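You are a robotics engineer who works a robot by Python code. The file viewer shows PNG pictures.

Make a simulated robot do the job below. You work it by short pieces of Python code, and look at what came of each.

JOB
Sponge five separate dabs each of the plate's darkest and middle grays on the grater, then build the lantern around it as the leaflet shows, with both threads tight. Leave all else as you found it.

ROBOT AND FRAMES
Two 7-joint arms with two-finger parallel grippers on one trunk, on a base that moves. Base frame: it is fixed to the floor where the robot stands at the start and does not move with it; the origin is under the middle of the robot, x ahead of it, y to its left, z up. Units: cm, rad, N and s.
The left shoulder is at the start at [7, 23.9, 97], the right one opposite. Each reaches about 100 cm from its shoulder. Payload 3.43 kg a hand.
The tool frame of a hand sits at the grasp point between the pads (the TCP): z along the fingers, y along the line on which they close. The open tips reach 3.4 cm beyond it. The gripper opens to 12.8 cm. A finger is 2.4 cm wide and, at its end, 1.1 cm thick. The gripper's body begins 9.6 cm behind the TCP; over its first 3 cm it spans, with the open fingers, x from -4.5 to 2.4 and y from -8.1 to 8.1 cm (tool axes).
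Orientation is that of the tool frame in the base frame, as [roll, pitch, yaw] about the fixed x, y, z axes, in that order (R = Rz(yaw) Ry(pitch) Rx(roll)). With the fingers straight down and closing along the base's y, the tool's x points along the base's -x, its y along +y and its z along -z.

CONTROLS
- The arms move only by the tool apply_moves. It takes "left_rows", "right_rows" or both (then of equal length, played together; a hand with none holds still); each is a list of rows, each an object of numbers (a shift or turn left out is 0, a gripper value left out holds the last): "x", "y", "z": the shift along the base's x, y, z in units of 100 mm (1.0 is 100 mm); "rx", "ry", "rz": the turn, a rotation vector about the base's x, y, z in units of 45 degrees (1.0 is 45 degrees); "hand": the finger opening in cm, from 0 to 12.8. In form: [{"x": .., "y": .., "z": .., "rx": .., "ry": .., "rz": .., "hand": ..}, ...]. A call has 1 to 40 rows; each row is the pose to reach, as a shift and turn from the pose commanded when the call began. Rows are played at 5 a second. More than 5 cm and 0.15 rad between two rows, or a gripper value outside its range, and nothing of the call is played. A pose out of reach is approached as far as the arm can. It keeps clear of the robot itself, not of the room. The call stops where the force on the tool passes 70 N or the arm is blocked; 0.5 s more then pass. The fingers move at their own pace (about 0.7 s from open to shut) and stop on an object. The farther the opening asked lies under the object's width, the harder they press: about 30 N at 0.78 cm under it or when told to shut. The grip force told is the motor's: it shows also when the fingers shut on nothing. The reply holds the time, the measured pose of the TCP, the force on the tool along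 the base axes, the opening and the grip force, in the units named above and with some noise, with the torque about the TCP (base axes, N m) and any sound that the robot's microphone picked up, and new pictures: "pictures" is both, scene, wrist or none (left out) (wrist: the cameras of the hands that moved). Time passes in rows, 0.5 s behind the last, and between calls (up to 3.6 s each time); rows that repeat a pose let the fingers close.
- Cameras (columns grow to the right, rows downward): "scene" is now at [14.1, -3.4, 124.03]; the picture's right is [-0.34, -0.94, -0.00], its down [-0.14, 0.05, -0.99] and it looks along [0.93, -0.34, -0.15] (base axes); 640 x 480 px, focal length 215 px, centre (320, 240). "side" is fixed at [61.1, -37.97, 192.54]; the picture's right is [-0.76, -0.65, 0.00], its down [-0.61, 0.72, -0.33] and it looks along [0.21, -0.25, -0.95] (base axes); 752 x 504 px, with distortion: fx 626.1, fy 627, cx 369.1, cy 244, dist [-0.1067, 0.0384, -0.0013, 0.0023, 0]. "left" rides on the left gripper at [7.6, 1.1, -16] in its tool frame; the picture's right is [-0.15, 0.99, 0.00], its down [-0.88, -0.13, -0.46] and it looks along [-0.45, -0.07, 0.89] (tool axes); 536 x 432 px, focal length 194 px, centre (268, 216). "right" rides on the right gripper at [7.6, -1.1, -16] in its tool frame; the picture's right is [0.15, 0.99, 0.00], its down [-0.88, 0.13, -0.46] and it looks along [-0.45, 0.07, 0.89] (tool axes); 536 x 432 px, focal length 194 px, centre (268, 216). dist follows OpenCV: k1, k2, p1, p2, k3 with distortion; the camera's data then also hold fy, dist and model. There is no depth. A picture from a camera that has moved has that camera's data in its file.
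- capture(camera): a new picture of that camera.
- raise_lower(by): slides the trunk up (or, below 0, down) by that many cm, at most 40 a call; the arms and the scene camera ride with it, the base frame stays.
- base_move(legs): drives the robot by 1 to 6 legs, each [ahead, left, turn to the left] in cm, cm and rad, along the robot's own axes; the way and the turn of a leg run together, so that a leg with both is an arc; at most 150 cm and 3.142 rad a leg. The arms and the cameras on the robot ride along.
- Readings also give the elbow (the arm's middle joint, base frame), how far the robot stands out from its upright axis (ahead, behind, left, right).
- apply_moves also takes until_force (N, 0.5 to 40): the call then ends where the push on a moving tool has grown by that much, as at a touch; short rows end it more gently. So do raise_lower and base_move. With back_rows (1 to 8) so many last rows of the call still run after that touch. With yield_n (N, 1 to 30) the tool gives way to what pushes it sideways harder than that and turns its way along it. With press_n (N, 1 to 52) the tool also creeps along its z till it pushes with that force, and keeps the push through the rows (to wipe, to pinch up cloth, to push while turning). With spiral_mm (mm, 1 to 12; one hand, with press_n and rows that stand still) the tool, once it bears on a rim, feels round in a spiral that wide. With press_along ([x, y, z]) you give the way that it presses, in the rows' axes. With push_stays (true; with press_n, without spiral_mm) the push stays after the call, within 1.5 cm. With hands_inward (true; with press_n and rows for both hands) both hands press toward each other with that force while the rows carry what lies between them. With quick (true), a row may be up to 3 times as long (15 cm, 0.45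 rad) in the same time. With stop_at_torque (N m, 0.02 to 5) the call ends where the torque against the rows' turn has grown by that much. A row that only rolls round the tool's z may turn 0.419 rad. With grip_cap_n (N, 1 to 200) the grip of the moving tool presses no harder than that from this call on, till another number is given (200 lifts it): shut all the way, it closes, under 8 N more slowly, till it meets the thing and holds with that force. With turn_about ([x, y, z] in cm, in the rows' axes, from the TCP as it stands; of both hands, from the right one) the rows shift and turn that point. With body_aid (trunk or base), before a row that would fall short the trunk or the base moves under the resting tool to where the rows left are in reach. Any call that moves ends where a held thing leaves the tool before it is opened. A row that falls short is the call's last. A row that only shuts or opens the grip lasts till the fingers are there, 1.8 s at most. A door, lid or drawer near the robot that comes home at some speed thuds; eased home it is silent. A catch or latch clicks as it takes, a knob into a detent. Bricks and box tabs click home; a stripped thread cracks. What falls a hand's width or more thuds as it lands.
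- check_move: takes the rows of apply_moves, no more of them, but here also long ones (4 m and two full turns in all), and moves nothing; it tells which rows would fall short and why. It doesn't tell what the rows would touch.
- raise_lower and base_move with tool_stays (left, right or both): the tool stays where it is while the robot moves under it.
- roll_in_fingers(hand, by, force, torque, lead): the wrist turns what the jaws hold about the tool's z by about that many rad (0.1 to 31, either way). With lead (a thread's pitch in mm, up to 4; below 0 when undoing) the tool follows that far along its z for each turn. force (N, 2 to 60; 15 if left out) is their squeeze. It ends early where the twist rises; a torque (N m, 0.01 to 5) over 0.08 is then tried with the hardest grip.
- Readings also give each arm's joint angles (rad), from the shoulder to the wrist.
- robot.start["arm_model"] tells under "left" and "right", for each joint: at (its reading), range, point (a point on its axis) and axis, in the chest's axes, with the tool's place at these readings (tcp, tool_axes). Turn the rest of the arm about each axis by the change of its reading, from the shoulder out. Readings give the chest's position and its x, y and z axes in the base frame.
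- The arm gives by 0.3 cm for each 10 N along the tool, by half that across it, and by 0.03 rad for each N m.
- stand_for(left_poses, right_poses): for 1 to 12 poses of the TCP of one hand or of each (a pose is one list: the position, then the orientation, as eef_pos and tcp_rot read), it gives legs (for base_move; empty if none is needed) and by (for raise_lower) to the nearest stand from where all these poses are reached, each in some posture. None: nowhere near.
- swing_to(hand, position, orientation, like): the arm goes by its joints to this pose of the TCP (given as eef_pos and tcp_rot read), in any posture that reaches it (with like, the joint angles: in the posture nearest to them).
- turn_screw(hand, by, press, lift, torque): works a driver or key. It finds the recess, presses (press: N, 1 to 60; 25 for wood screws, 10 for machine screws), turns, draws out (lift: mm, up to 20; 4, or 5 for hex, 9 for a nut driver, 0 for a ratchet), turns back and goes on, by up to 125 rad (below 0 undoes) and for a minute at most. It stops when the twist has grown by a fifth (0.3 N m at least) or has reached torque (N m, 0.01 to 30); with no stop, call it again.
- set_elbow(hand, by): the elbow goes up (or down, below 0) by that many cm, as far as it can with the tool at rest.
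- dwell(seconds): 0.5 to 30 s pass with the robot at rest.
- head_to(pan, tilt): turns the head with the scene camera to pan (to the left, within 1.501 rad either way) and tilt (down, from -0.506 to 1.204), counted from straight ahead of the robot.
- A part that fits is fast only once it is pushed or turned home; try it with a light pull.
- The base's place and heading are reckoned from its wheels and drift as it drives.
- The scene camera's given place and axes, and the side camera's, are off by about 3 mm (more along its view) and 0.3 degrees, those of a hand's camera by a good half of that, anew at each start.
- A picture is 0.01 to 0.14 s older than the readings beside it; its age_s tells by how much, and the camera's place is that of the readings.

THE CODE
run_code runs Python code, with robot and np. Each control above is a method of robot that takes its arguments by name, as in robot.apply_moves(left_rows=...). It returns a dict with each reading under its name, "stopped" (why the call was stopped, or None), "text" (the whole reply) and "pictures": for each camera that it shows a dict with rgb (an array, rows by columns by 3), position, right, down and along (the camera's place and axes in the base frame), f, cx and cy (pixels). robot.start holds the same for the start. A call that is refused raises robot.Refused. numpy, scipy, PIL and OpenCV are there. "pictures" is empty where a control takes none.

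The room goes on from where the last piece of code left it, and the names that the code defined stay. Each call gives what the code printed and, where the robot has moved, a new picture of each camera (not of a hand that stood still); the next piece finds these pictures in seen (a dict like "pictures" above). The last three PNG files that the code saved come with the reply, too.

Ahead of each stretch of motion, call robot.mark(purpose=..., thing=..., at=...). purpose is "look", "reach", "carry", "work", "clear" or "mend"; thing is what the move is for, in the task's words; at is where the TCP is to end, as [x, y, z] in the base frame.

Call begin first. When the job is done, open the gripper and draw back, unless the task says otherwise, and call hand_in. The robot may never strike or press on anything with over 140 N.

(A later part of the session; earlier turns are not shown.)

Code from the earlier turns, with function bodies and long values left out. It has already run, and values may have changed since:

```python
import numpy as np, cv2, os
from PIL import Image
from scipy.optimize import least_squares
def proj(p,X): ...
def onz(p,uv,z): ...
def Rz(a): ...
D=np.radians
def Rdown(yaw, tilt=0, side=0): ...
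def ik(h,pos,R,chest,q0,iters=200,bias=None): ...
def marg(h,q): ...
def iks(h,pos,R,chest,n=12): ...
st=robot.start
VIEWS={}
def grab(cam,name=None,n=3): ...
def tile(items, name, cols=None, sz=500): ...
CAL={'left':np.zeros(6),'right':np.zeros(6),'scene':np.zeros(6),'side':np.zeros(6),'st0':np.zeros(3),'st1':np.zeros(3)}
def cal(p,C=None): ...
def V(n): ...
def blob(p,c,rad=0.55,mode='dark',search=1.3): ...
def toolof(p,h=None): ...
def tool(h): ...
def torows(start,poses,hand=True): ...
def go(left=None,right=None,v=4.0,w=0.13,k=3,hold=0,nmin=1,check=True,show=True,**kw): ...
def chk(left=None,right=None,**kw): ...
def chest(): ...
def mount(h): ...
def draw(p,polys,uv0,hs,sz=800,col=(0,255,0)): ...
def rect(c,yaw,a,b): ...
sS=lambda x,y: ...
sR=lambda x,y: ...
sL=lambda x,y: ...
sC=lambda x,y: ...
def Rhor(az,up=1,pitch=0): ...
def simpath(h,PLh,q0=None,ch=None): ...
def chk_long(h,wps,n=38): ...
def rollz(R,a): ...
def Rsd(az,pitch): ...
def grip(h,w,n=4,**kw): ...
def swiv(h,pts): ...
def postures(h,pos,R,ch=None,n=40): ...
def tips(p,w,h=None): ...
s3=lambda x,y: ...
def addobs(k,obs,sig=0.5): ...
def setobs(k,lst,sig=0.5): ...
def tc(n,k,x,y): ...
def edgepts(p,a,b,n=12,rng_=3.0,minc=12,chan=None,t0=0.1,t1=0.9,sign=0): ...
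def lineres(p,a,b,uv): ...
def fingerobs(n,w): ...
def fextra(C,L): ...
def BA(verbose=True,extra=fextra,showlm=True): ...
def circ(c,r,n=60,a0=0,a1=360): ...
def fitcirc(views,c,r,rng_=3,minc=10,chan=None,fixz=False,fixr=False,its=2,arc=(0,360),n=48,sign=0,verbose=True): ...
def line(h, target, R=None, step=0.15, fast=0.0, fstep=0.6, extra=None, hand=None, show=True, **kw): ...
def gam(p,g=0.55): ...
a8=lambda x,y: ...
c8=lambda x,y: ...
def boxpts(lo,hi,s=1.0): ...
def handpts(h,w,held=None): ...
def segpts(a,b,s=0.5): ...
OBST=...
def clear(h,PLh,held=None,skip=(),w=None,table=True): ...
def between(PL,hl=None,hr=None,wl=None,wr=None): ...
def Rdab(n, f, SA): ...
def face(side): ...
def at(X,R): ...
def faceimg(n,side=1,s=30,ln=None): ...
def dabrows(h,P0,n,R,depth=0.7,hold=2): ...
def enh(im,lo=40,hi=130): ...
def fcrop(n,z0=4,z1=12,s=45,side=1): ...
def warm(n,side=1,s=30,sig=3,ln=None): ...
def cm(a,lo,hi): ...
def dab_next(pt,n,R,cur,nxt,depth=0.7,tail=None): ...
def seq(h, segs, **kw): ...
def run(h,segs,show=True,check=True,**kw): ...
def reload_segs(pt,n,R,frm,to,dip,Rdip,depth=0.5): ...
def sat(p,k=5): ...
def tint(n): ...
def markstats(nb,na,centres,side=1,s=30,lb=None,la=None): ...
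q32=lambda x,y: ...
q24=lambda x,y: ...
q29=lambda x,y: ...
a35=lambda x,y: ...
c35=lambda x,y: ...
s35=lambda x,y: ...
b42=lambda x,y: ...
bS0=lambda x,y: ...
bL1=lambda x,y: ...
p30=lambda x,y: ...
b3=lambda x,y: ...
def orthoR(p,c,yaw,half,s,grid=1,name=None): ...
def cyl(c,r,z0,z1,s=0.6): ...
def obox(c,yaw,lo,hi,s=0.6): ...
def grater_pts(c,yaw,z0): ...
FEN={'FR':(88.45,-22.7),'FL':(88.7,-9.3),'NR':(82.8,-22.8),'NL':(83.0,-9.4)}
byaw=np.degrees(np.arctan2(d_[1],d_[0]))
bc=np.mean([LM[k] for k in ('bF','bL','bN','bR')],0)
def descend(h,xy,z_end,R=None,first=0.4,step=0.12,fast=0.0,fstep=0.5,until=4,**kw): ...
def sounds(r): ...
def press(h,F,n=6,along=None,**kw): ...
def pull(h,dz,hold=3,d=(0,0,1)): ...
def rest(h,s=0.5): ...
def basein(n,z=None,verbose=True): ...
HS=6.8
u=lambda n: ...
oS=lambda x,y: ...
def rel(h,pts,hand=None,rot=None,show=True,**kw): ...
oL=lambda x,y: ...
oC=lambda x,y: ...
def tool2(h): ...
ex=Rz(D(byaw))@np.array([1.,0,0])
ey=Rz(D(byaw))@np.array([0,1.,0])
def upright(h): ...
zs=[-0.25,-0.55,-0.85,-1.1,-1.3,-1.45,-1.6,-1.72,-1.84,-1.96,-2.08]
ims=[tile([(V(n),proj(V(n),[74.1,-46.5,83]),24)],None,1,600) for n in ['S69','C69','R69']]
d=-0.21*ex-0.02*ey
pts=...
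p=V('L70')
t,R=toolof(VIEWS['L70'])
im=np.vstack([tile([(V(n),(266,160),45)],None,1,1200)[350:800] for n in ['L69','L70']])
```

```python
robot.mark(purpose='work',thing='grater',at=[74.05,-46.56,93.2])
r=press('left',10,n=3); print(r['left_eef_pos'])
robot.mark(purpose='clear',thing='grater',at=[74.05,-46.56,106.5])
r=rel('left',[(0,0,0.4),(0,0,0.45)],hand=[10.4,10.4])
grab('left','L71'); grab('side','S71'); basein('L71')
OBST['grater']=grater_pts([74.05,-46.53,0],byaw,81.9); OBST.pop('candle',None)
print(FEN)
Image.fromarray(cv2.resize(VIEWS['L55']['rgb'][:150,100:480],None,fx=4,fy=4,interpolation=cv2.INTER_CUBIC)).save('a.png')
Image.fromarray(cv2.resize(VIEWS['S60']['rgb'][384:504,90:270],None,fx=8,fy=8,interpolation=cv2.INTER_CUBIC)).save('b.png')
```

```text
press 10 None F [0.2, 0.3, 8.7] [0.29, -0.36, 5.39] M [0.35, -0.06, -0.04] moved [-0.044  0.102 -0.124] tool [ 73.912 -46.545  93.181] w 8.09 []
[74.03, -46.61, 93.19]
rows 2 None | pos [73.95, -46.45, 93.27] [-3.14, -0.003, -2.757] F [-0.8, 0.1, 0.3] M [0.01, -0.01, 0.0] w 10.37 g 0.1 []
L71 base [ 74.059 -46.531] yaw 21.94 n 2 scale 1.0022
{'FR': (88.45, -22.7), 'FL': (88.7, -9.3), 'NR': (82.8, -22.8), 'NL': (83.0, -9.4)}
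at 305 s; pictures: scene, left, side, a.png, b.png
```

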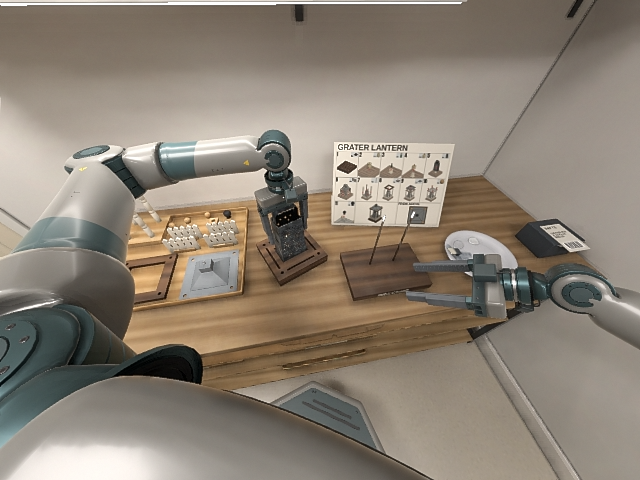

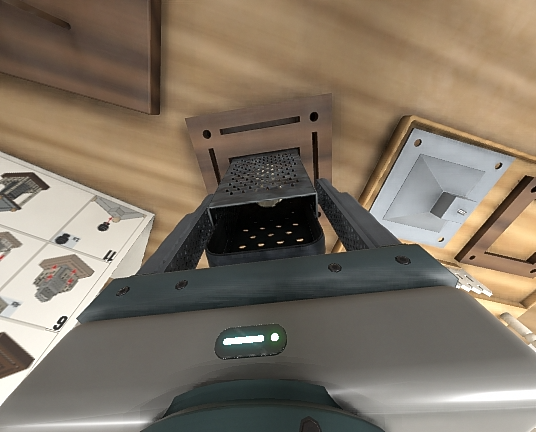

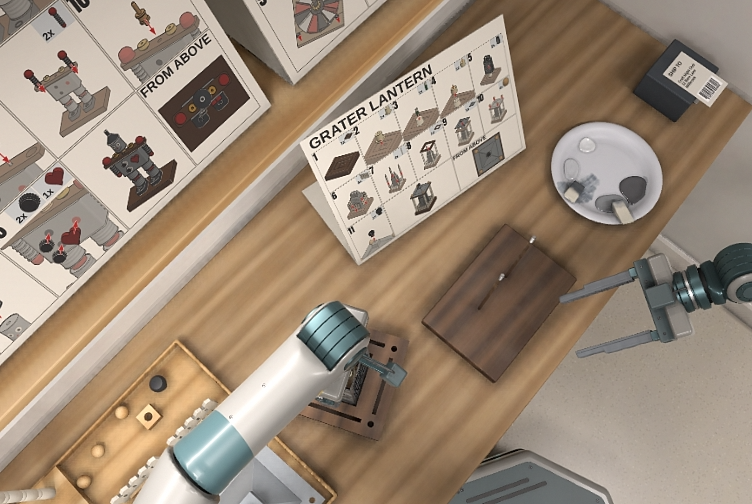

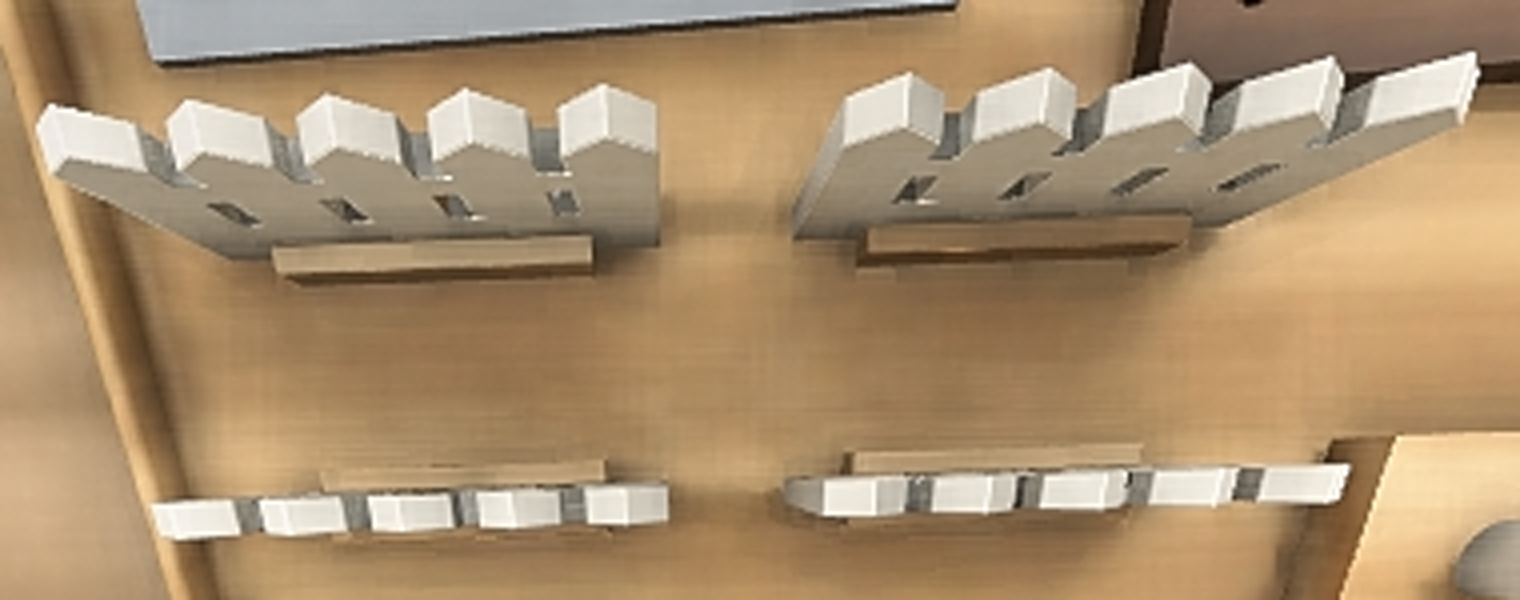

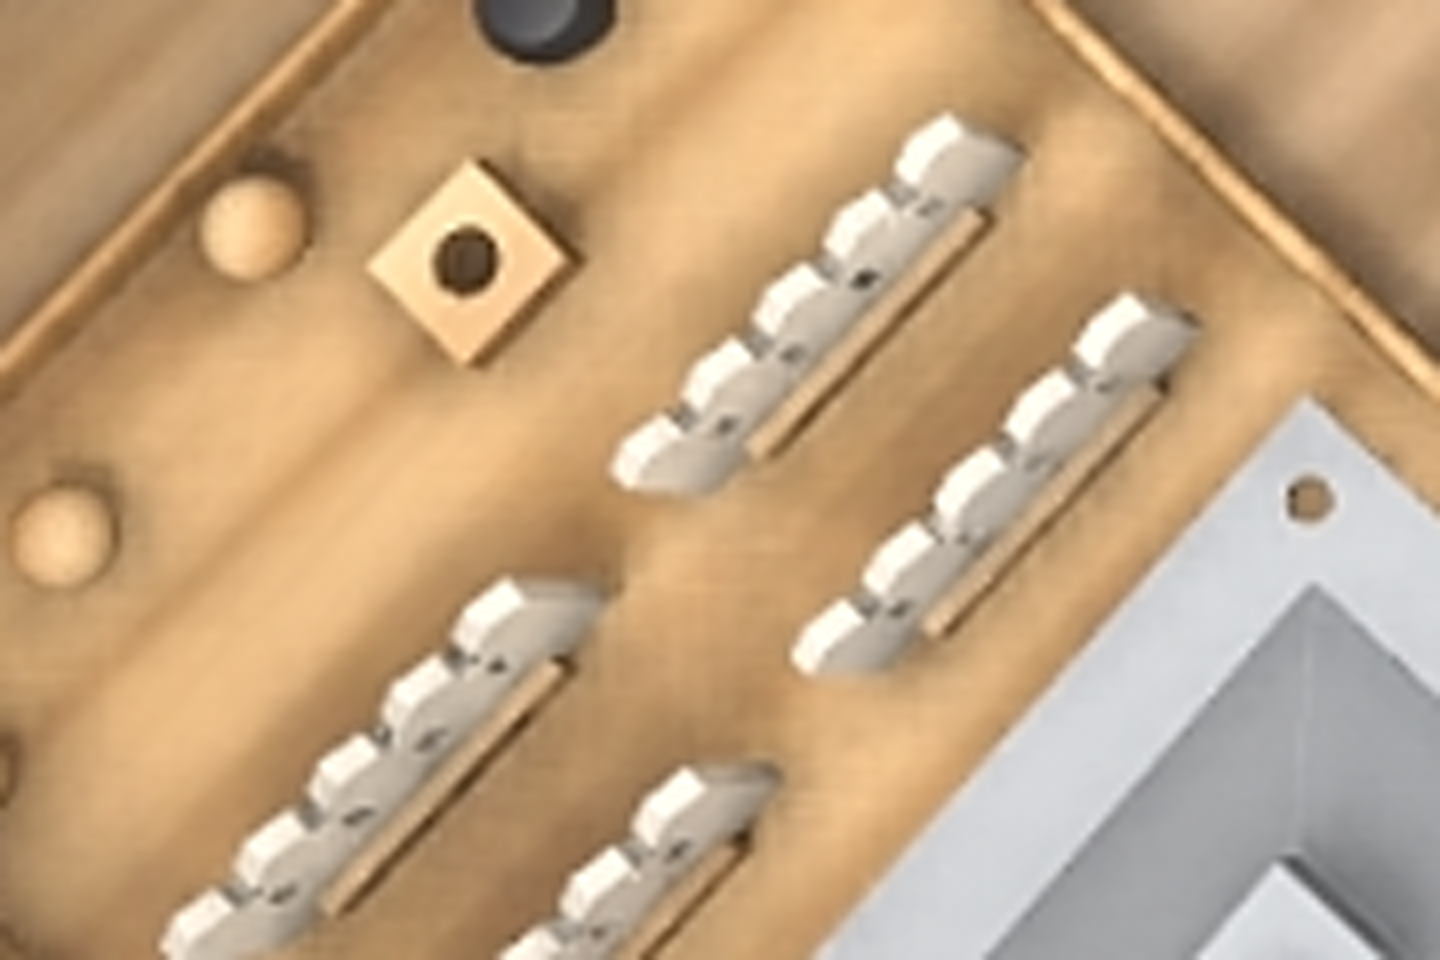

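```python
print({k:np.round(v,4) for k,v in CAL.items()}); print(bc,HS,byaw)
names=['L47','L48','L49','L51','L52','L53','L54','L57','L58','L59','L62','L63','L64','L65','L66','L67','L68','L69','L70','L71']
HOB=[]
SG={'bF':(1,-1),'bL':(1,1),'bN':(-1,1),'bR':(-1,-1)}
for n in names:
    p=V(n); got=[]
    for k,(i,j) in SG.items():
        X=np.array([bc[0],bc[1],bc[2]])+Rz(D(byaw))@np.array([i*HS,j*HS,0])
        b=blob(p,X,0.5,'dark',0.8)
        if b is not None and b[1]>18 and 0.42<b[2]<0.6 and b[4]<b[1]*0.4 and np.hypot(*b[3])<0.4: HOB.append((n,k,b[0])); got.append(k)
    print(n,got,np.round(toolof(VIEWS[n])[0],2))
def holeres(x,full=False):
    C=dict(CAL); C['left']=x[:6]; b=x[6:11]; dv=x[11:].reshape(-1,3); out=[]
    for n,k,uv in HOB:
        p=cal(VIEWS[n],C); i,j=SG[k]
        X=b[:3]+Rz(D(b[3]))@np.array([i*b[4],j*b[4],0])+dv[names.index(n)]
        out.append((proj(p,X)-uv)/0.25)
    out=np.concatenate(out)
    if full: return out
    return np.r_[out,x[:3]/0.17,x[3:6]/0.003,dv.ravel()/0.06]
x0=np.r_[CAL['left'],bc[:3],byaw,HS,np.zeros(3*len(names))]
s=least_squares(holeres,x0,loss='soft_l1'); x=s.x
cov=np.linalg.inv(s.jac.T@s.jac); print('cam',np.round(x[:6],4),np.round(np.sqrt(np.diag(cov))[:6],4)); print('base',x[6:11],np.round(np.sqrt(np.diag(cov))[6:11],3)); print('rms px',np.sqrt(np.mean(holeres(x,True)**2))*0.25, 'dv rms',x[11:].reshape(-1,3).std(0))
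```

```text
{'left': array([ 0.186, -0.003,  0.107, -0.003, -0.002,  0.002]), 'right': array([-0.124,  0.136, -0.006,  0.004,  0.002, -0.003]), 'scene': array([ 0.193, -0.112,  0.706,  0.003, -0.001, -0.004]), 'side': array([-0.255,  0.002,  0.078,  0.003, -0.004,  0.001]), 'st0': array([-0.056, -0.682, -0.007]), 'st1': array([-0.056,  0.162, -0.003]), 'fing': array([ 0.049, -0.013, -0.002])}
[ 74.133 -46.508  82.508] 6.8 22.11864117000549
L47 ['bL', 'bN', 'bR'] [ 74.07 -46.45  88.35]
L48 ['bL', 'bN', 'bR'] [ 73.95 -46.64  86.11]
L49 ['bL', 'bN', 'bR'] [ 73.89 -46.48  86.26]
L51 ['bL', 'bN', 'bR'] [ 73.98 -46.57  86.48]
L52 ['bL', 'bN', 'bR'] [ 73.95 -46.46  85.61]
L53 ['bL', 'bN', 'bR'] [ 73.96 -46.43  85.9 ]
L54 ['bL', 'bN', 'bR'] [ 73.91 -46.35  85.57]
L57 ['bL', 'bN', 'bR'] [ 74.1  -46.17  92.88]
L58 ['bL', 'bN', 'bR'] [ 74.22 -46.56  89.1 ]
L59 ['bL', 'bN', 'bR'] [ 74.16 -46.58  89.11]
L62 ['bF', 'bL', 'bR'] [ 74.17 -46.46  91.21]
L63 ['bF', 'bL', 'bR'] [ 74.01 -46.58  90.  ]
L64 ['bF', 'bL', 'bN'] [ 74.04 -46.69  89.83]
L65 ['bF', 'bL', 'bN', 'bR'] [ 73.93 -46.61  89.75]
L66 ['bF', 'bL'] [ 97.59 -47.5   90.34]
L67 ['bF', 'bL'] [ 97.41 -47.54  90.5 ]
L68 ['bN', 'bR'] [ 73.97 -46.62  94.7 ]
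L69 ['bN', 'bR'] [ 74.25 -46.41  94.11]
L70 ['bN', 'bR'] [ 73.96 -46.65  93.31]
L71 ['bN', 'bR'] [ 73.94 -46.56  93.41]
cam [ 0.077  0.044  0.018  0.001  0.002 -0.001] [0.042 0.091 0.155 0.002 0.001 0.002]
base [ 74.05  -46.557  82.505  22.269   6.827] [0.025 0.025 0.182 0.107 0.016]
rms px 0.06534144048788533 dv rms [0.04  0.055 0.033]
at 305 s; pictures: none, as the robot has not moved
```

```python
CAL_old=dict(CAL); XB=x.copy()
Image.fromarray(cv2.resize(VIEWS['L46']['rgb'][60:190,30:310],None,fx=5,fy=5,interpolation=cv2.INTER_CUBIC)).save('a.png')
Image.fromarray(cv2.resize(VIEWS['L67']['rgb'][110:240,410:536],None,fx=8,fy=8,interpolation=cv2.INTER_CUBIC)).save('b.png')
```

```text
at 305 s; pictures: a.png, b.png
```

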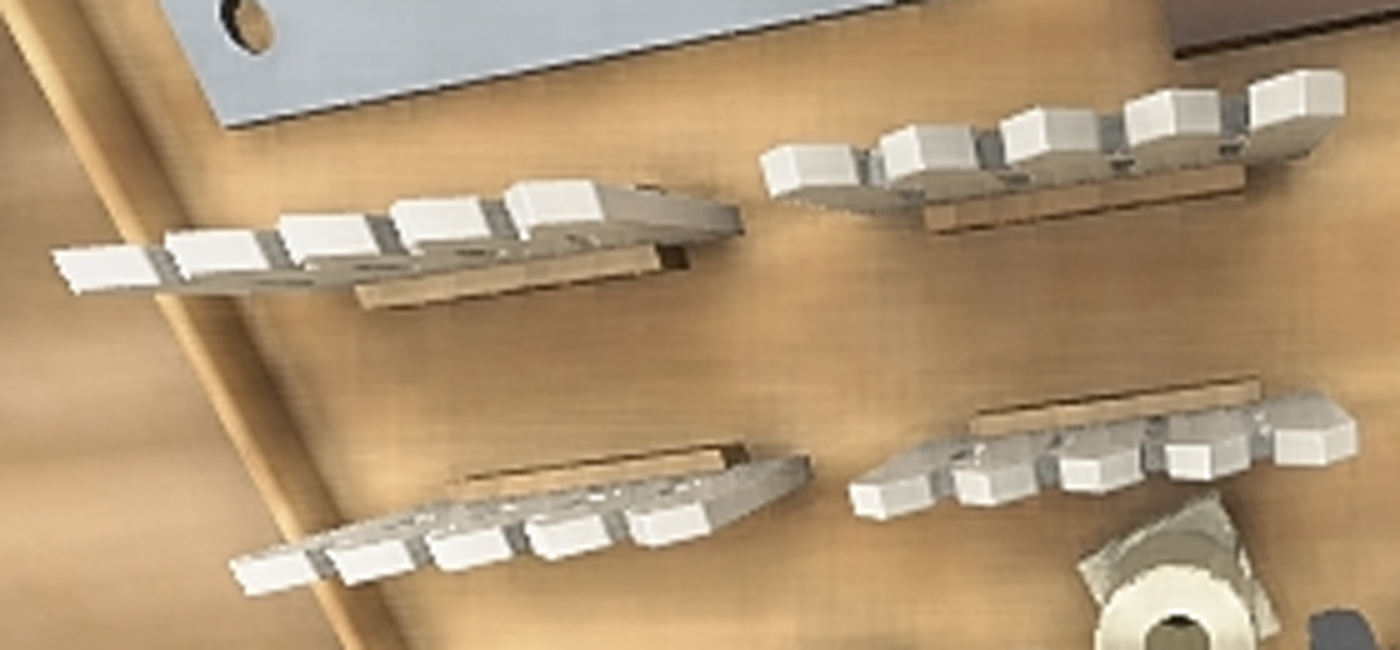

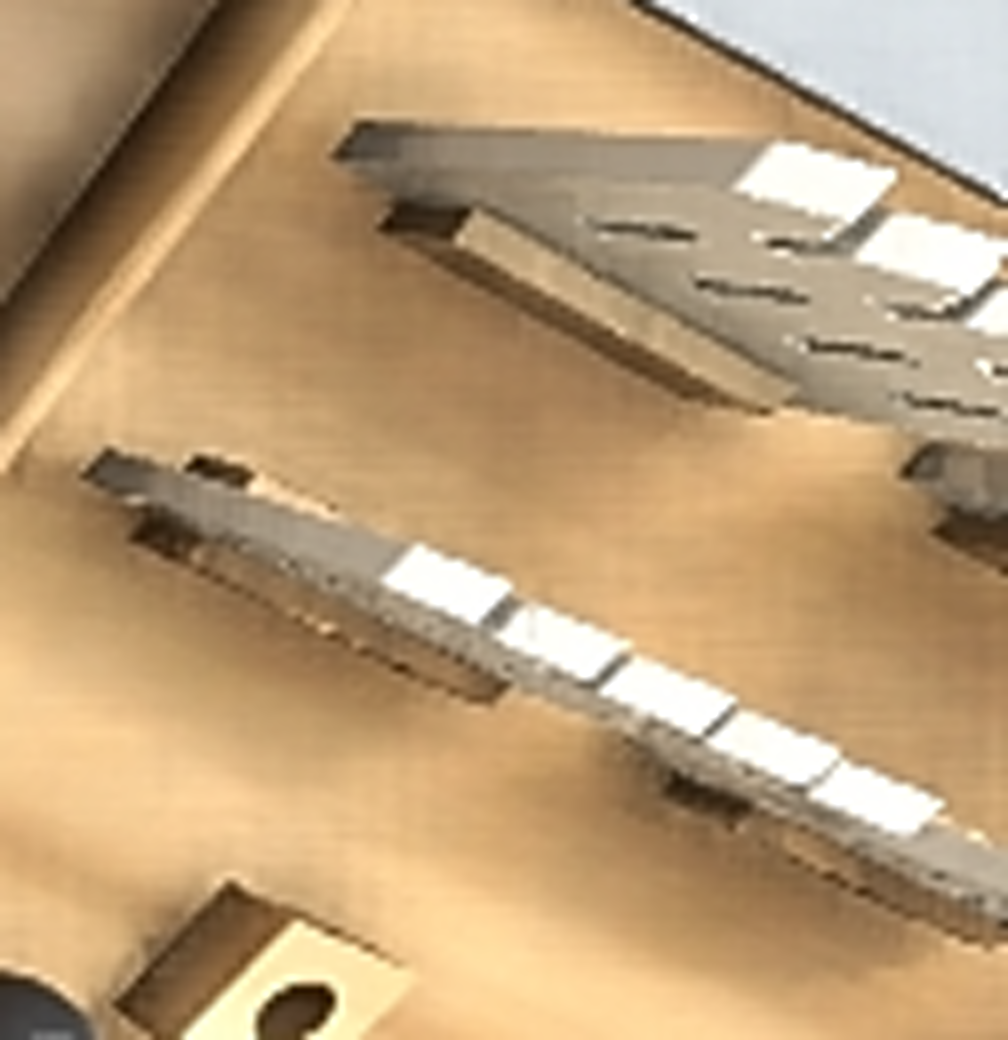

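```python
def px(n,x,y):
    s,ox,oy={'L55':(4,100,0),'L46':(5,30,60),'L67':(8,410,110)}[n]
    return np.array([ox+(x+0.5)/s-0.5,oy+(y+0.5)/s-0.5])
FO=[]
def add(n,f,kind,k,near,far):
    for sd,q in ((-1,near),(1,far)):
        if q: FO.append((n,f,kind,k,sd,px(n,*q)))
for k,(a,b) in enumerate(zip([(50,104),(188,100),(327,95),(465,90),(605,86)],[(60,165),(198,157),(335,150),(470,146),(607,142)])): add('L55','NR','a',k,a,b)
add('L55','NR','s',1,(657,103),(657,157)); add('L55','NR','b',1,None,(660,245)); add('L55','NR','b',-1,None,(232,260))
for k,(a,b) in enumerate(zip([(910,74),(1050,69),(1190,63),(1332,57),(1476,53)],[(909,127),(1046,121),(1186,117),(1324,112),(1462,107)])): add('L55','NL','a',k,a,b)
add('L55','NL','s',-1,(846,97),(843,150)); add('L55','NL','b',-1,None,(795,238)); add('L55','NL','b',1,None,(1228,228))
add('L55','FR','s',1,(668,484),(668,521)); add('L55','FR','a',4,(627,487),(628,525))
add('L55','FL','s',-1,(822,478),(825,515)); add('L55','FL','b',-1,(786,480),(788,510)); add('L55','FL','a',4,(1348,465),(1341,501))
add('L46','NR','s',1,(592,180),(605,222)); add('L46','NR','b',1,(738,204),(743,233)); add('L46','NR','a',4,(524,181),(538,225)); add('L46','NR','a',0,(53,250),(76,294))
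for k,(a,b) in enumerate(zip([(782,144),(911,126),(1044,108),(1172,89),(1309,69)],[(790,188),(917,170),(1046,153),(1171,134),(1306,114)])): add('L46','NL','a',k,a,b)
add('L46','NL','s',1,(1343,72),(1343,116))
add('L46','FR','s',1,(704,498),(712,528)); add('L46','FR','b',1,(808,454),(812,478)); add('L46','FR','a',0,(230,563),(247,596))
for k,(a,b) in enumerate(zip([(875,487),(987,473),(1098,460),(1211,446),(1323,432)],[(882,519),(992,505),(1100,492),(1211,478),(1322,465)])): add('L46','FL','a',k,a,b)
add('L46','FL','s',1,(1356,420),(1355,453))
add('L67','NR','b',-1,(358,120),(333,157)); add('L67','NR','s',-1,(775,143),(735,188)); add('L67','FR','b',-1,(108,449),(80,478)); add('L67','FR','s',-1,(416,543),(382,580))
FN=['NR','NL','FR','FL']; VN=['L55','L46','L67']
CAL['left']=(CAL_old['left']+XB[:6])/2
def floc(g,kind,k,sd):
    L,th,H,Hs,pw=g[:5]
    if kind=='a': return np.array([sd*th/2,-L/2+pw/2+k*(L-pw)/4,H])
    return np.array([sd*th/2,k*L/2,Hs if kind=='s' else 0])
VV={n:V(n) for n in VN}
def fres(x):
    o=[]
    for n,f,kind,k,sd,uv in FO:
        q=x[6+3*FN.index(f):][:3]
        X=np.array([q[0],q[1],x[5]])+Rz(D(q[2]))@floc(x,kind,k,sd)+x[18+3*VN.index(n):][:3]
        o.append((proj(VV[n],X)-uv)/0.4)
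    return np.r_[np.concatenate(o),x[18:]/0.06]
x0=np.r_[9.9,0.55,6.5,5.8,1.6,79.5,np.concatenate([[*FEN[f],-1] for f in FN]),np.zeros(9)]
s=least_squares(fres,x0,loss='soft_l1'); x=s.x; sd_=np.sqrt(np.diag(np.linalg.inv(s.jac.T@s.jac)))
print('L th H Hs pw z0',x[:6],sd_[:6]); print(x[6:18].reshape(4,3),sd_[6:9]); print(x[18:]); print(np.sqrt(np.mean(s.fun**2)))
FG=x[:6].copy(); FP={f:x[6+3*i:9+3*i].copy() for i,f in enumerate(FN)}
```

```text
L th H Hs pw z0 [ 9.974  0.613  6.726  5.899  1.498 79.597] [0.034 0.007 0.039 0.04  0.027 0.075]
[[ 83.16  -22.97   -1.525]
 [ 83.515  -9.964  -1.658]
 [ 88.606 -23.122  -1.49 ]
 [ 88.999 -10.095  -1.524]] [0.046 0.049 0.135]
[-0.063  0.044 -0.     0.009 -0.033 -0.022  0.042 -0.007  0.022]
1.1842757958687413
at 305 s; pictures: none, as the robot has not moved
```

```python
bc=np.array([74.08,-46.54,82.52]); HS=6.81; byaw=22.15
ex=Rz(D(byaw))@np.array([1.,0,0]); ey=Rz(D(byaw))@np.array([0,1.,0])
def slotfit(n,side,b=None,verbose=True):
    # side: unit normal in base-local axes
    p=V(n); b=b or basein(n,verbose=False); Q=Rz(D(b[1])); c=np.array([b[0][0],b[0][1],bc[2]])
    nv=Q@np.array([side[0],side[1],0.]); tv=np.cross([0,0,1.],nv); out=[]
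    for (v0,v1,u0,u1,ax) in [(6.47,6.47,-4.8,4.8,0),(7.13,7.13,-4.8,4.8,0),(6.6,7.0,-5.05,-5.05,1),(6.6,7.0,5.05,5.05,1)]:
        a=c+nv*v0+tv*u0; e=c+nv*v1+tv*u1
        uv=edgepts(p,a,e,24 if ax==0 else 3,1.6,6)
        if len(uv)==0: out.append(np.nan); continue
        W=np.array([onz(p,u,bc[2]) for u in uv])-c
        out.append(float(np.median(W@(nv if ax==0 else tv))))
    if verbose: print(n,side,np.round(out,3),'w',round(out[1]-out[0],3),'mid',round((out[1]+out[0])/2,3),'len',round(out[3]-out[2],3),'mid',round((out[3]+out[2])/2,3))
    return out
for n,sd in [('L54',(-1,0)),('L54',(0,1)),('L57',(-1,0)),('L57',(0,1)),('L62',(1,0)),('L62',(0,-1)),('L64',(0,1)),('L64',(1,0)),('L66',(1,0)),('L70',(-1,0)),('S66',(1,0)),('S66',(0,1)),('S66',(-1,0)),('S66',(0,-1))]:
    try: slotfit(n,sd)
    except Exception as e: print(n,sd,e)
q=V('R57'); t,R=toolof(VIEWS['L57'])
pl=[np.array([t+R@np.array([1.2,s*(0.62+th),z]) for z in (3.4,-9.6)]) for s in (1,-1) for th in (0,1.1,1.8)]
im=draw(q,pl,proj(q,t+R@np.array([0,0,-3])),45,900)[::-1,::-1]
q=V('S60'); t,R=toolof(VIEWS['R60'])
pl=[np.array([t+R@np.array([-1.2,s*(6.39+th),z]) for z in (3.4,-9.6)]) for s in (1,) for th in (0,1.1,1.8)]
im2=draw(q,pl,proj(q,t+R@np.array([0,6.4,-3])),45,900)
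Image.fromarray(np.hstack([im,im2])).save('a.png')
```

```text
L54 (-1, 0) [ 6.452  7.147 -5.067  5.071] w 0.695 mid 6.8 len 10.138 mid 0.002
L54 (0, 1) [ 6.461  7.139 -5.075  5.058] w 0.678 mid 6.8 len 10.134 mid -0.008
L57 (-1, 0) [ 6.47   7.153 -5.073  5.077] w 0.683 mid 6.811 len 10.15 mid 0.002
L57 (0, 1) [ 6.47   7.143 -5.066  5.073] w 0.673 mid 6.806 len 10.138 mid 0.004
L62 (1, 0) [ 6.459  7.151 -5.072  5.05 ] w 0.692 mid 6.805 len 10.122 mid -0.011
L62 (0, -1) [ 6.47   7.143 -5.034  5.083] w 0.673 mid 6.806 len 10.117 mid 0.024
L64 (0, 1) [ 6.46   7.14  -5.082  5.061] w 0.68 mid 6.8 len 10.143 mid -0.01
L64 (1, 0) [ 6.464  7.141 -5.035  5.06 ] w 0.677 mid 6.803 len 10.095 mid 0.013
L66 (1, 0) [ 6.48   7.158 -5.05   5.05 ] w 0.678 mid 6.819 len 10.1 mid 0.0
L70 (-1, 0) [ 6.447  7.147 -5.087  5.076] w 0.7 mid 6.797 len 10.163 mid -0.005
S66 (1, 0) [ 6.452  7.165 -5.068  5.067] w 0.713 mid 6.809 len 10.135 mid -0.0
S66 (0, 1) [ 6.453  7.147 -5.102  5.084] w 0.694 mid 6.8 len 10.186 mid -0.009
S66 (-1, 0) [ 6.453  7.139 -5.067  5.085] w 0.686 mid 6.796 len 10.152 mid 0.009
S66 (0, -1) [ 6.47   7.148 -5.068  5.05 ] w 0.678 mid 6.809 len 10.118 mid -0.009
at 305 s; pictures: a.png
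```

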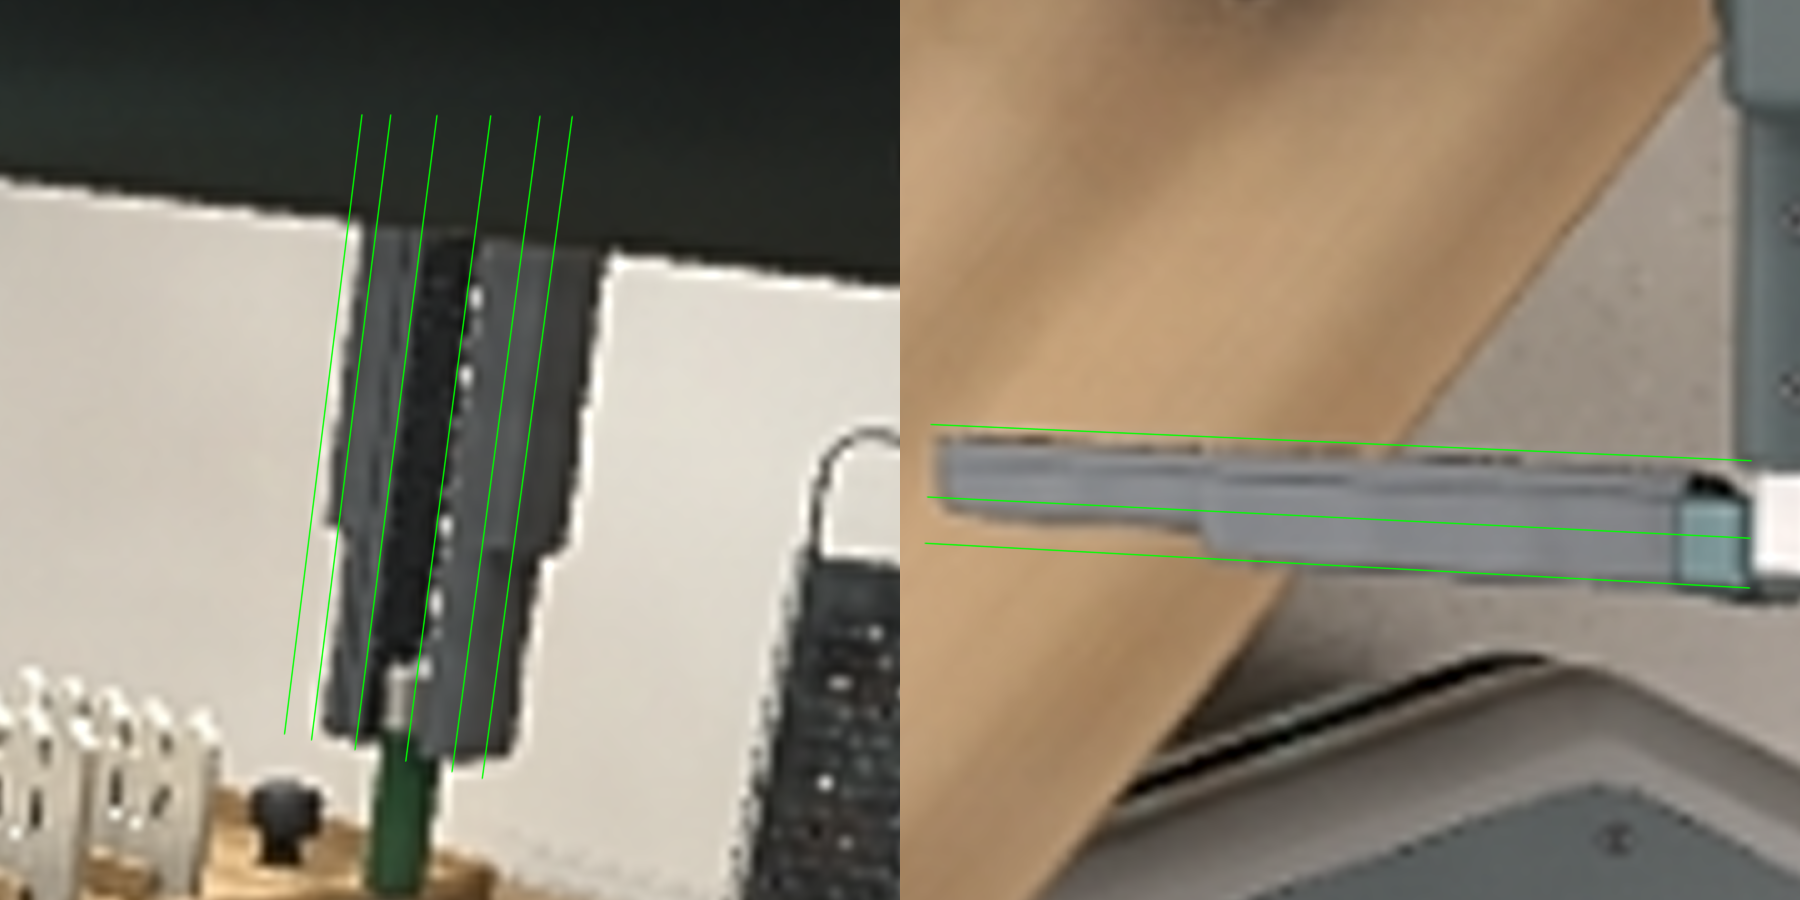

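```python
def handpts(h,w,held=None):
    sg=1 if h=='left' else -1; Pn=[]
    for s in (1,-1):
        a,b=sorted([s*w/2,s*(w/2+1.1)]); Pn.append(boxpts([-1.2,a,-0.9],[1.2,b,3.4],0.5))
        a,b=sorted([s*w/2,s*(w/2+1.65)]); Pn.append(boxpts([-1.25,a,-9.6],[1.25,b,-0.9],0.6))
    Pn.append(boxpts([-4.5,-8.15,-12.6],[2.4,8.15,-9.6],0.8)); Pn.append(boxpts([-4.5,-7.5,-16],[3.2,7.5,-12.6],1.2)); Pn.append(boxpts([-5,-5,-29.5],[5,5,-16],2)); Pn.append(boxpts([5.5,1.1*sg-2.2,-20],[10.5,1.1*sg+2.2,-15],1.2))
    if held is not None: Pn.append(held)
    return np.vstack(Pn)
def frustum(c,yaw,z0):
    out=[]
    for h in np.arange(0,15.3,0.4):
        a=3.15-(3.15-2.45)*h/15.2; b=4.45-(4.45-3.85)*h/15.2
        r_=rect([c[0],c[1],z0+h],yaw,2*a,2*b)
        for i in range(4): out.append(np.linspace(r_[i],r_[i+1],20))
    out.append(obox([c[0],c[1],0],yaw,[-1.2,-3.8,z0+15],[1.2,3.8,z0+19.3]))
    return np.vstack(out)
OBST['grater']=frustum(bc,byaw,81.8)
for f in FN: OBST['fence'+f]=obox([FP[f][0],FP[f][1],0],FP[f][2],[-0.3,-5,79.6],[0.3,5,86.35])
im=draw(V('S71'),[],proj(V('S71'),bc),50,300)
ch=chest(); qcur=np.array(st['left_joint angles'])
def test(name,pos,R,w,skip=(),q0=None):
    q,e,pts=ik('left',pos,R,ch,qcur if q0 is None else q0)
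    S=iks('left',pos,R,ch,16)
    print(name,'e %.2f'%e,'q',np.round(q,2),'marg %.2f'%marg('left',q),'elb',np.round(pts[3]),'| best',round(S[0][0],2) if S else None,clear('left',[(pos,R,w)],skip=skip+('table',),table=False))
    return q
for tilt in (40,50):
    print('tilt',tilt)
    for f in FN:
        for yaw in (88.45,):
            dirn=Rz(D(yaw))@np.array([1.,0,0])
            test('pick %s %d'%(f,yaw),np.array([FP[f][0],FP[f][1],79.6+6.2])-1.0*dirn,Rdown(yaw,tilt),2.0,('fence'+f,))
    for nm,n_,yaws in [('far',ex,(112.15,-67.85)),('near',-ex,(112.15,-67.85)),('left',ey,(22.15,)),('right',-ey,(22.15,))]:
        for yaw in yaws:
            dirn=Rz(D(yaw))@np.array([1.,0,0])
            test('put %s %d'%(nm,yaw),np.array([bc[0],bc[1],81.5+6.2])+6.8*n_-1.0*dirn,Rdown(yaw,tilt),1.0,('base',))
```

```text
tilt 40
pick NR 88 e 0.00 q [ 1.37  1.03 -1.71  1.78 -1.92  1.96 -0.27] marg 0.04 elb [ 72.  -9. 114.] | best 0.04 {'fenceFR': (2.5, 0), 'fenceFL': (6.7, 0), 'fenceNL': (5.9, 0), 'base': (8.1, 0), 'roof': (2.5, 0), 'grater': (2.9, 0)}
pick NL 88 e 0.00 q [ 1.28  1.3  -1.64  1.83 -2.05  1.88 -0.47] marg 0.12 elb [ 67.   1. 115.] | best 0.24 {'fenceFR': (4.5, 0), 'fenceFL': (2.5, 0), 'fenceNR': (3.8, 0), 'roof': (3.1, 0)}
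pick FR 88 e 0.00 q [ 1.35  0.98 -1.66  1.58 -1.98  1.94 -0.43] marg 0.07 elb [ 73. -11. 113.] | best 0.08 {'fenceFL': (6.0, 0), 'fenceNR': (2.5, 0), 'fenceNL': (6.7, 0), 'base': (8.6, 0), 'roof': (6.6, 0), 'grater': (7.9, 0)}
pick FL 88 e 0.00 q [ 1.28  1.22 -1.6   1.63 -2.09  1.86 -0.6 ] marg 0.15 elb [ 68.  -1. 114.] | best 0.31 {'postNR': (9.7, 0), 'fenceFR': (3.8, 0), 'fenceNR': (4.6, 0), 'fenceNL': (2.5, 0), 'roof': (7.1, 0)}
put far 112 e 0.00 q [ 1.49  0.56 -1.81  1.33 -1.47  1.97  0.16] marg 0.04 elb [ 76. -28. 115.] | best 0.25 {'leaflet': (5.0, 0), 'grater': (0.1, 0)}
put far -67 e 0.00 q [ 1.23  1.33 -1.58  2.13 -2.06  0.65 -2.8 ] marg 0.21 elb [ 66.   2. 115.] | best 0.38 {'fenceFR': (9.2, 0), 'fenceNR': (8.6, 0), 'roof': (6.8, 0), 'grater': (0.1, 0)}
put near 112 e 0.00 q [ 1.44  0.5  -1.74  1.62 -1.35  1.95  0.56] marg 0.05 elb [ 75. -31. 114.] | best 0.13 {'rods': (7.2, 0), 'grater': (0.1, 0)}
put near -67 e 0.00 q [ 1.18  1.2  -1.63  2.46 -2.52  0.91 -2.25] marg 0.05 elb [ 68.  -2. 112.] | best 0.05 {'grater': (0.1, 0)}
put left 22 e 0.00 q [ 1.42  0.77 -1.89  2.42 -2.3   2.   -0.53] marg 0.01 elb [ 75. -19. 113.] | best 0.09 {'grater': (0.5, 0)}
put right 22 e 0.00 q [ 1.41  0.55 -1.77  2.05 -2.26  1.94 -0.7 ] marg 0.07 elb [ 75. -29. 113.] | best 0.13 {'rods': (6.9, 0), 'welcome': (9.9, 0), 'grater': (0.5, 0)}
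tilt 50
pick NR 88 e 0.00 q [ 1.47  0.93 -1.94  1.72 -1.88  2.   -0.21] marg 0.01 elb [ 74. -13. 115.] | best 0.02 {'fenceFR': (2.5, 0), 'fenceFL': (6.4, 0), 'fenceNL': (5.7, 0), 'base': (5.0, 0), 'roof': (2.8, 0), 'grater': (0.8, 0)}
pick NL 88 e 0.00 q [ 1.32  1.22 -1.75  1.8  -2.1   1.99 -0.41] marg 0.01 elb [ 69.  -2. 114.] | best 0.14 {'fenceFR': (3.8, 0), 'fenceFL': (2.5, 0), 'fenceNR': (1.6, 0), 'base': (7.5, 0), 'roof': (3.2, 0), 'grater': (7.2, 0)}
pick FR 88 e 0.01 q [ 1.44  0.89 -1.87  1.52 -1.96  1.99 -0.38] marg 0.02 elb [ 74. -14. 114.] | best 0.26 {'fenceFL': (5.7, 0), 'fenceNR': (2.5, 0), 'fenceNL': (6.4, 0), 'base': (5.6, 0), 'roof': (6.7, 0), 'grater': (5.9, 0)}
pick FL 88 e 0.00 q [ 1.21  1.15 -1.57  1.6  -2.2   1.99 -0.59] marg 0.01 elb [ 69.  -4. 112.] | best 0.25 {'postNR': (9.4, 0), 'fenceFR': (1.6, 0), 'fenceNR': (2.5, 0), 'fenceNL': (2.5, 0), 'base': (9.6, 0), 'roof': (7.4, 0)}
put far 112 e 0.01 q [ 1.56  0.44 -2.06  1.18 -1.32  1.98  0.08] marg 0.02 elb [ 75. -34. 117.] | best 0.03 {'leaflet': (2.6, 0), 'grater': (1.6, 0)}
put far -67 e 0.01 q [ 1.19  1.38 -1.65  2.14 -2.28  0.4  -2.66] marg 0.35 elb [ 64.   4. 115.] | best 0.38 {'fenceFR': (7.8, 0), 'fenceNR': (6.9, 0), 'roof': (4.0, 0), 'grater': (1.6, 0)}
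put near 112 e 0.00 q [ 1.5   0.4  -1.92  1.49 -1.21  1.97  0.49] marg 0.03 elb [ 75. -35. 115.] | best 0.06 {'rods': (6.2, 0), 'welcome': (7.9, 0), 'grater': (1.6, 0)}
put near -67 e 0.00 q [ 1.07  1.26 -1.63  2.47 -2.84  0.75 -2.1 ] marg 0.02 elb [ 66.   1. 111.] | best 0.04 {'roof': (9.4, 0), 'grater': (1.6, 0)}
put left 22 e 0.00 q [ 1.59  0.59 -2.22  2.41 -2.29  2.   -0.26] marg 0.01 elb [ 76. -27. 118.] | best 0.04 {'grater': (0.4, 0)}
put right 22 e 0.00 q [ 1.48  0.46 -1.95  2.04 -2.3   2.   -0.57] marg 0.01 elb [ 75. -33. 114.] | best 0.18 {'rods': (6.1, 0), 'welcome': (7.5, 0), 'grater': (0.4, 0)}
at 305 s; pictures: none, as the robot has not moved
```

```python
FT=18
def outv(yaw): return -(Rz(D(yaw))@np.array([1.,0,0]))
def fgrip(c,yaw,z0,t=FT): return np.array([c[0],c[1],z0+6.35])+0.85*outv(yaw),Rdown(yaw,t)
SL={'left':(ey,byaw-90),'near':(-ex,byaw),'right':(-ey,byaw+90),'far':(ex,byaw+180)}
for f,yaw in [('NL',-1.6),('NR',-1.5),('FL',-1.5),('FR',178.5),('FR',-1.5)]:
    test('pick %s %d'%(f,yaw),*fgrip(FP[f],yaw,79.6),11.2,('fence'+f,))
for nm,(n_,yaw) in SL.items():
    q0=qcur.copy(); q0[6]=-1.08+D(yaw-22)
    test('put %s %d'%(nm,yaw),*fgrip(bc+6.8*n_,yaw,81.5),10.6,(),q0)
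```

```text
pick NL -1 e 0.00 q [ 1.2   1.73 -1.58  2.04 -1.97  1.02 -2.16] marg 0.48 elb [ 53.  13. 121.] | best 0.48 {'postNR': (7.8, 0), 'fenceFR': (4.0, 0), 'fenceFL': (3.9, 0), 'fenceNR': (1.0, 0), 'roof': (3.1, 0)}
pick NR -1 e 0.00 q [ 1.23  1.48 -1.54  2.14 -2.08  1.23 -1.84] marg 0.38 elb [ 61.   7. 117.] | best 0.38 {'fenceFR': (3.9, 0), 'fenceFL': (4.1, 0), 'fenceNL': (1.0, 0), 'base': (5.8, 0), 'roof': (2.9, 0)}
pick FL -1 e 0.00 q [ 1.22  1.64 -1.55  1.87 -1.9   1.04 -2.26] marg 0.65 elb [ 56.  11. 119.] | best 0.65 {'postNR': (4.1, 0), 'postFR': (9.9, 0), 'fenceFR': (1.0, 0), 'fenceNR': (2.9, 0), 'fenceNL': (2.8, 0), 'roof': (7.8, 0)}
pick FR 178 e 0.01 q [ 1.28  1.16 -1.44  1.33 -1.45  1.65  0.7 ] marg 0.35 elb [ 70.  -4. 114.] | best 0.31 {'wall': (2.4, 0), 'fenceFL': (1.0, 0), 'fenceNR': (3.9, 0), 'fenceNL': (4.0, 0), 'base': (9.4, 0), 'roof': (7.4, 0)}
pick FR -1 e 0.00 q [ 1.25  1.42 -1.52  1.96 -2.02  1.21 -1.96] marg 0.55 elb [ 63.   5. 116.] | best 0.55 {'fenceFL': (1.1, 0), 'fenceNR': (2.8, 0), 'fenceNL': (2.8, 0), 'base': (9.2, 0), 'roof': (7.5, 0)}
put left -67 e 0.01 q [ 1.18  1.28 -1.42  2.33 -1.94  1.2  -2.68] marg 0.18 elb [ 67.   1. 114.] | best 0.18 {'fenceNR': (9.6, 0), 'base': (1.9, 0), 'roof': (9.3, 0), 'grater': (2.5, 0)}
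put near 22 e 0.00 q [ 1.36  0.71 -1.6   2.27 -1.99  1.8  -0.65] marg 0.21 elb [ 75. -22. 112.] | best 0.15 {'welcome': (6.6, 0), 'base': (1.9, 0), 'grater': (2.6, 0)}
put right 112 e 0.00 q [ 1.4   0.59 -1.54  1.58 -1.6   1.8   0.37] marg 0.21 elb [ 76. -27. 113.] | best 0.01 {'welcome': (6.1, 0), 'base': (1.9, 0), 'grater': (2.5, 0)}
put far 202 e 0.00 q [ 1.29  0.97 -1.39  1.63 -1.42  1.52  1.58] marg 0.49 elb [ 73. -11. 112.] | best 0.7 {'fenceNR': (9.4, 0), 'base': (1.9, 0), 'roof': (10.0, 0), 'grater': (2.6, 0)}
at 305 s; pictures: none, as the robot has not moved
```

```python
FT=13; FOFF=0.65
def fgrip(c,yaw,z0,t=FT): return np.array([c[0],c[1],z0+6.35])+FOFF*outv(yaw),Rdown(yaw,t)
G,RG=fgrip(FP['NL'],FP['NL'][2],79.6)
t0=tool('left')[0]
segs=[([((t0[0],t0[1],106.3),None,10.4,1.5),((77,-33,105),Rdown(12,4),11.1,6.0),(G+np.array([-0.6,0,7]),RG,11.1,3.0),(G+np.array([-0.3,0,3.8]),RG,11.1)],4.0,3),([(G,RG,11.1)],1.6,2),1]
rows,poses=seq('left',segs); print(len(rows),clear('left',poses)); 
robot.mark(purpose='reach',thing='fence',at=list(G))
r=run('left',segs)
```

```text
21 {'base': (8.9, 0), 'grater': (1.1, 0), 'shelf': (5.2, 4), 'fenceNR': (1.0, 19), 'fenceNL': (0.5, 16), 'roof': (3.0, 19), 'fenceFR': (4.1, 18), 'fenceFL': (3.9, 19), 'postNR': (6.8, 19), 'table': (3.2, 20)}
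rows 21
t 309.9 stopped: None
  left [ 82.88 -10.06  85.97] [-3.141  0.227  3.112] F [-0.4, 0.9, 1.1] M [-0.03, 0.01, 0.01] w 11.06 g 0.1 
     q [1.279, 1.702, -1.609, 1.981, -1.857, 1.105, -2.246] elb [53.9, 11.86, 119.84]
  extra {"left joints allow a turn about the tool's z of": [0.698, -5.236]}
   tool [ 82.977 -10.046  85.978]
at 310 s; pictures: scene, left, side
```

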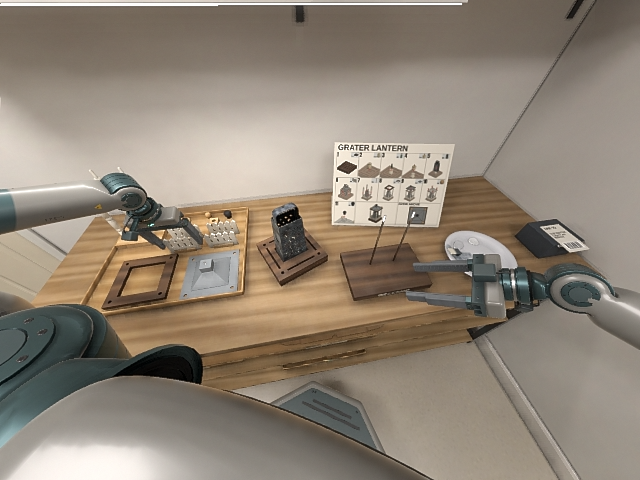

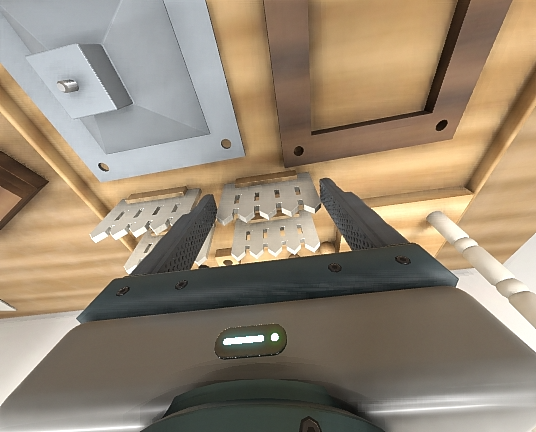

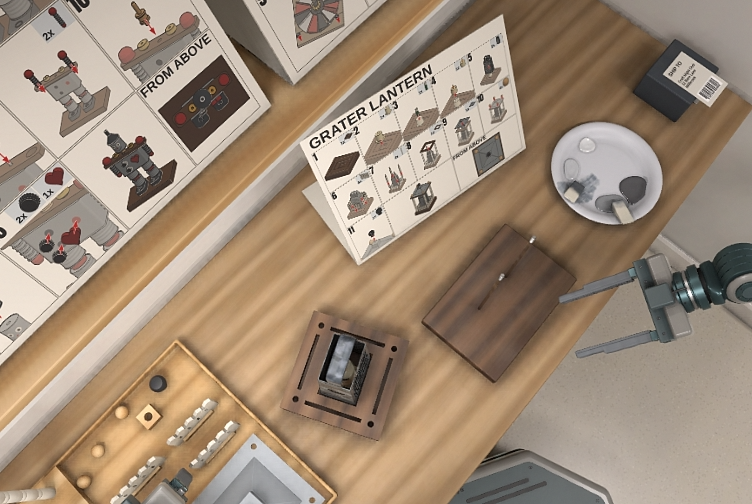

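```python
grab('left','L72'); grab('side','S72'); grab('scene','C72')
def fence_outline(c,Q,v=-0.3,L=10.0,H=6.73,Hs=5.9,pw=1.5):
    pts=[(-L/2,0),(-L/2,Hs)]
    for k in range(5):
        u=-L/2+pw/2+k*(L-pw)/4
        pts+=[(u-pw/2,Hs),(u,H),(u+pw/2,Hs)]
    pts+=[(L/2,0),(-L/2,0)]
    return np.array([c+Q@np.array([v,u,w]) for u,w in pts])
p=V('L72'); t,R=toolof(VIEWS['L72'])
c=np.array([*FP['NL'][:2],79.6]); Q=Rz(D(FP['NL'][2]))
im=draw(p,[fence_outline(c,Q),fence_outline(c,Q,0.3)[1:-2]]+tips(VIEWS['L72'],11.06),(268,198),66,1400)
Image.fromarray(im[300:1100]).save('a.png')
Image.fromarray(tile([(p,(268,198),66)],None,1,1400)[300:1100]).save('b.png')
print(R.T@(c-t))
```

```text
[0.908 0.08  6.336]
at 310 s; pictures: a.png, b.png
```

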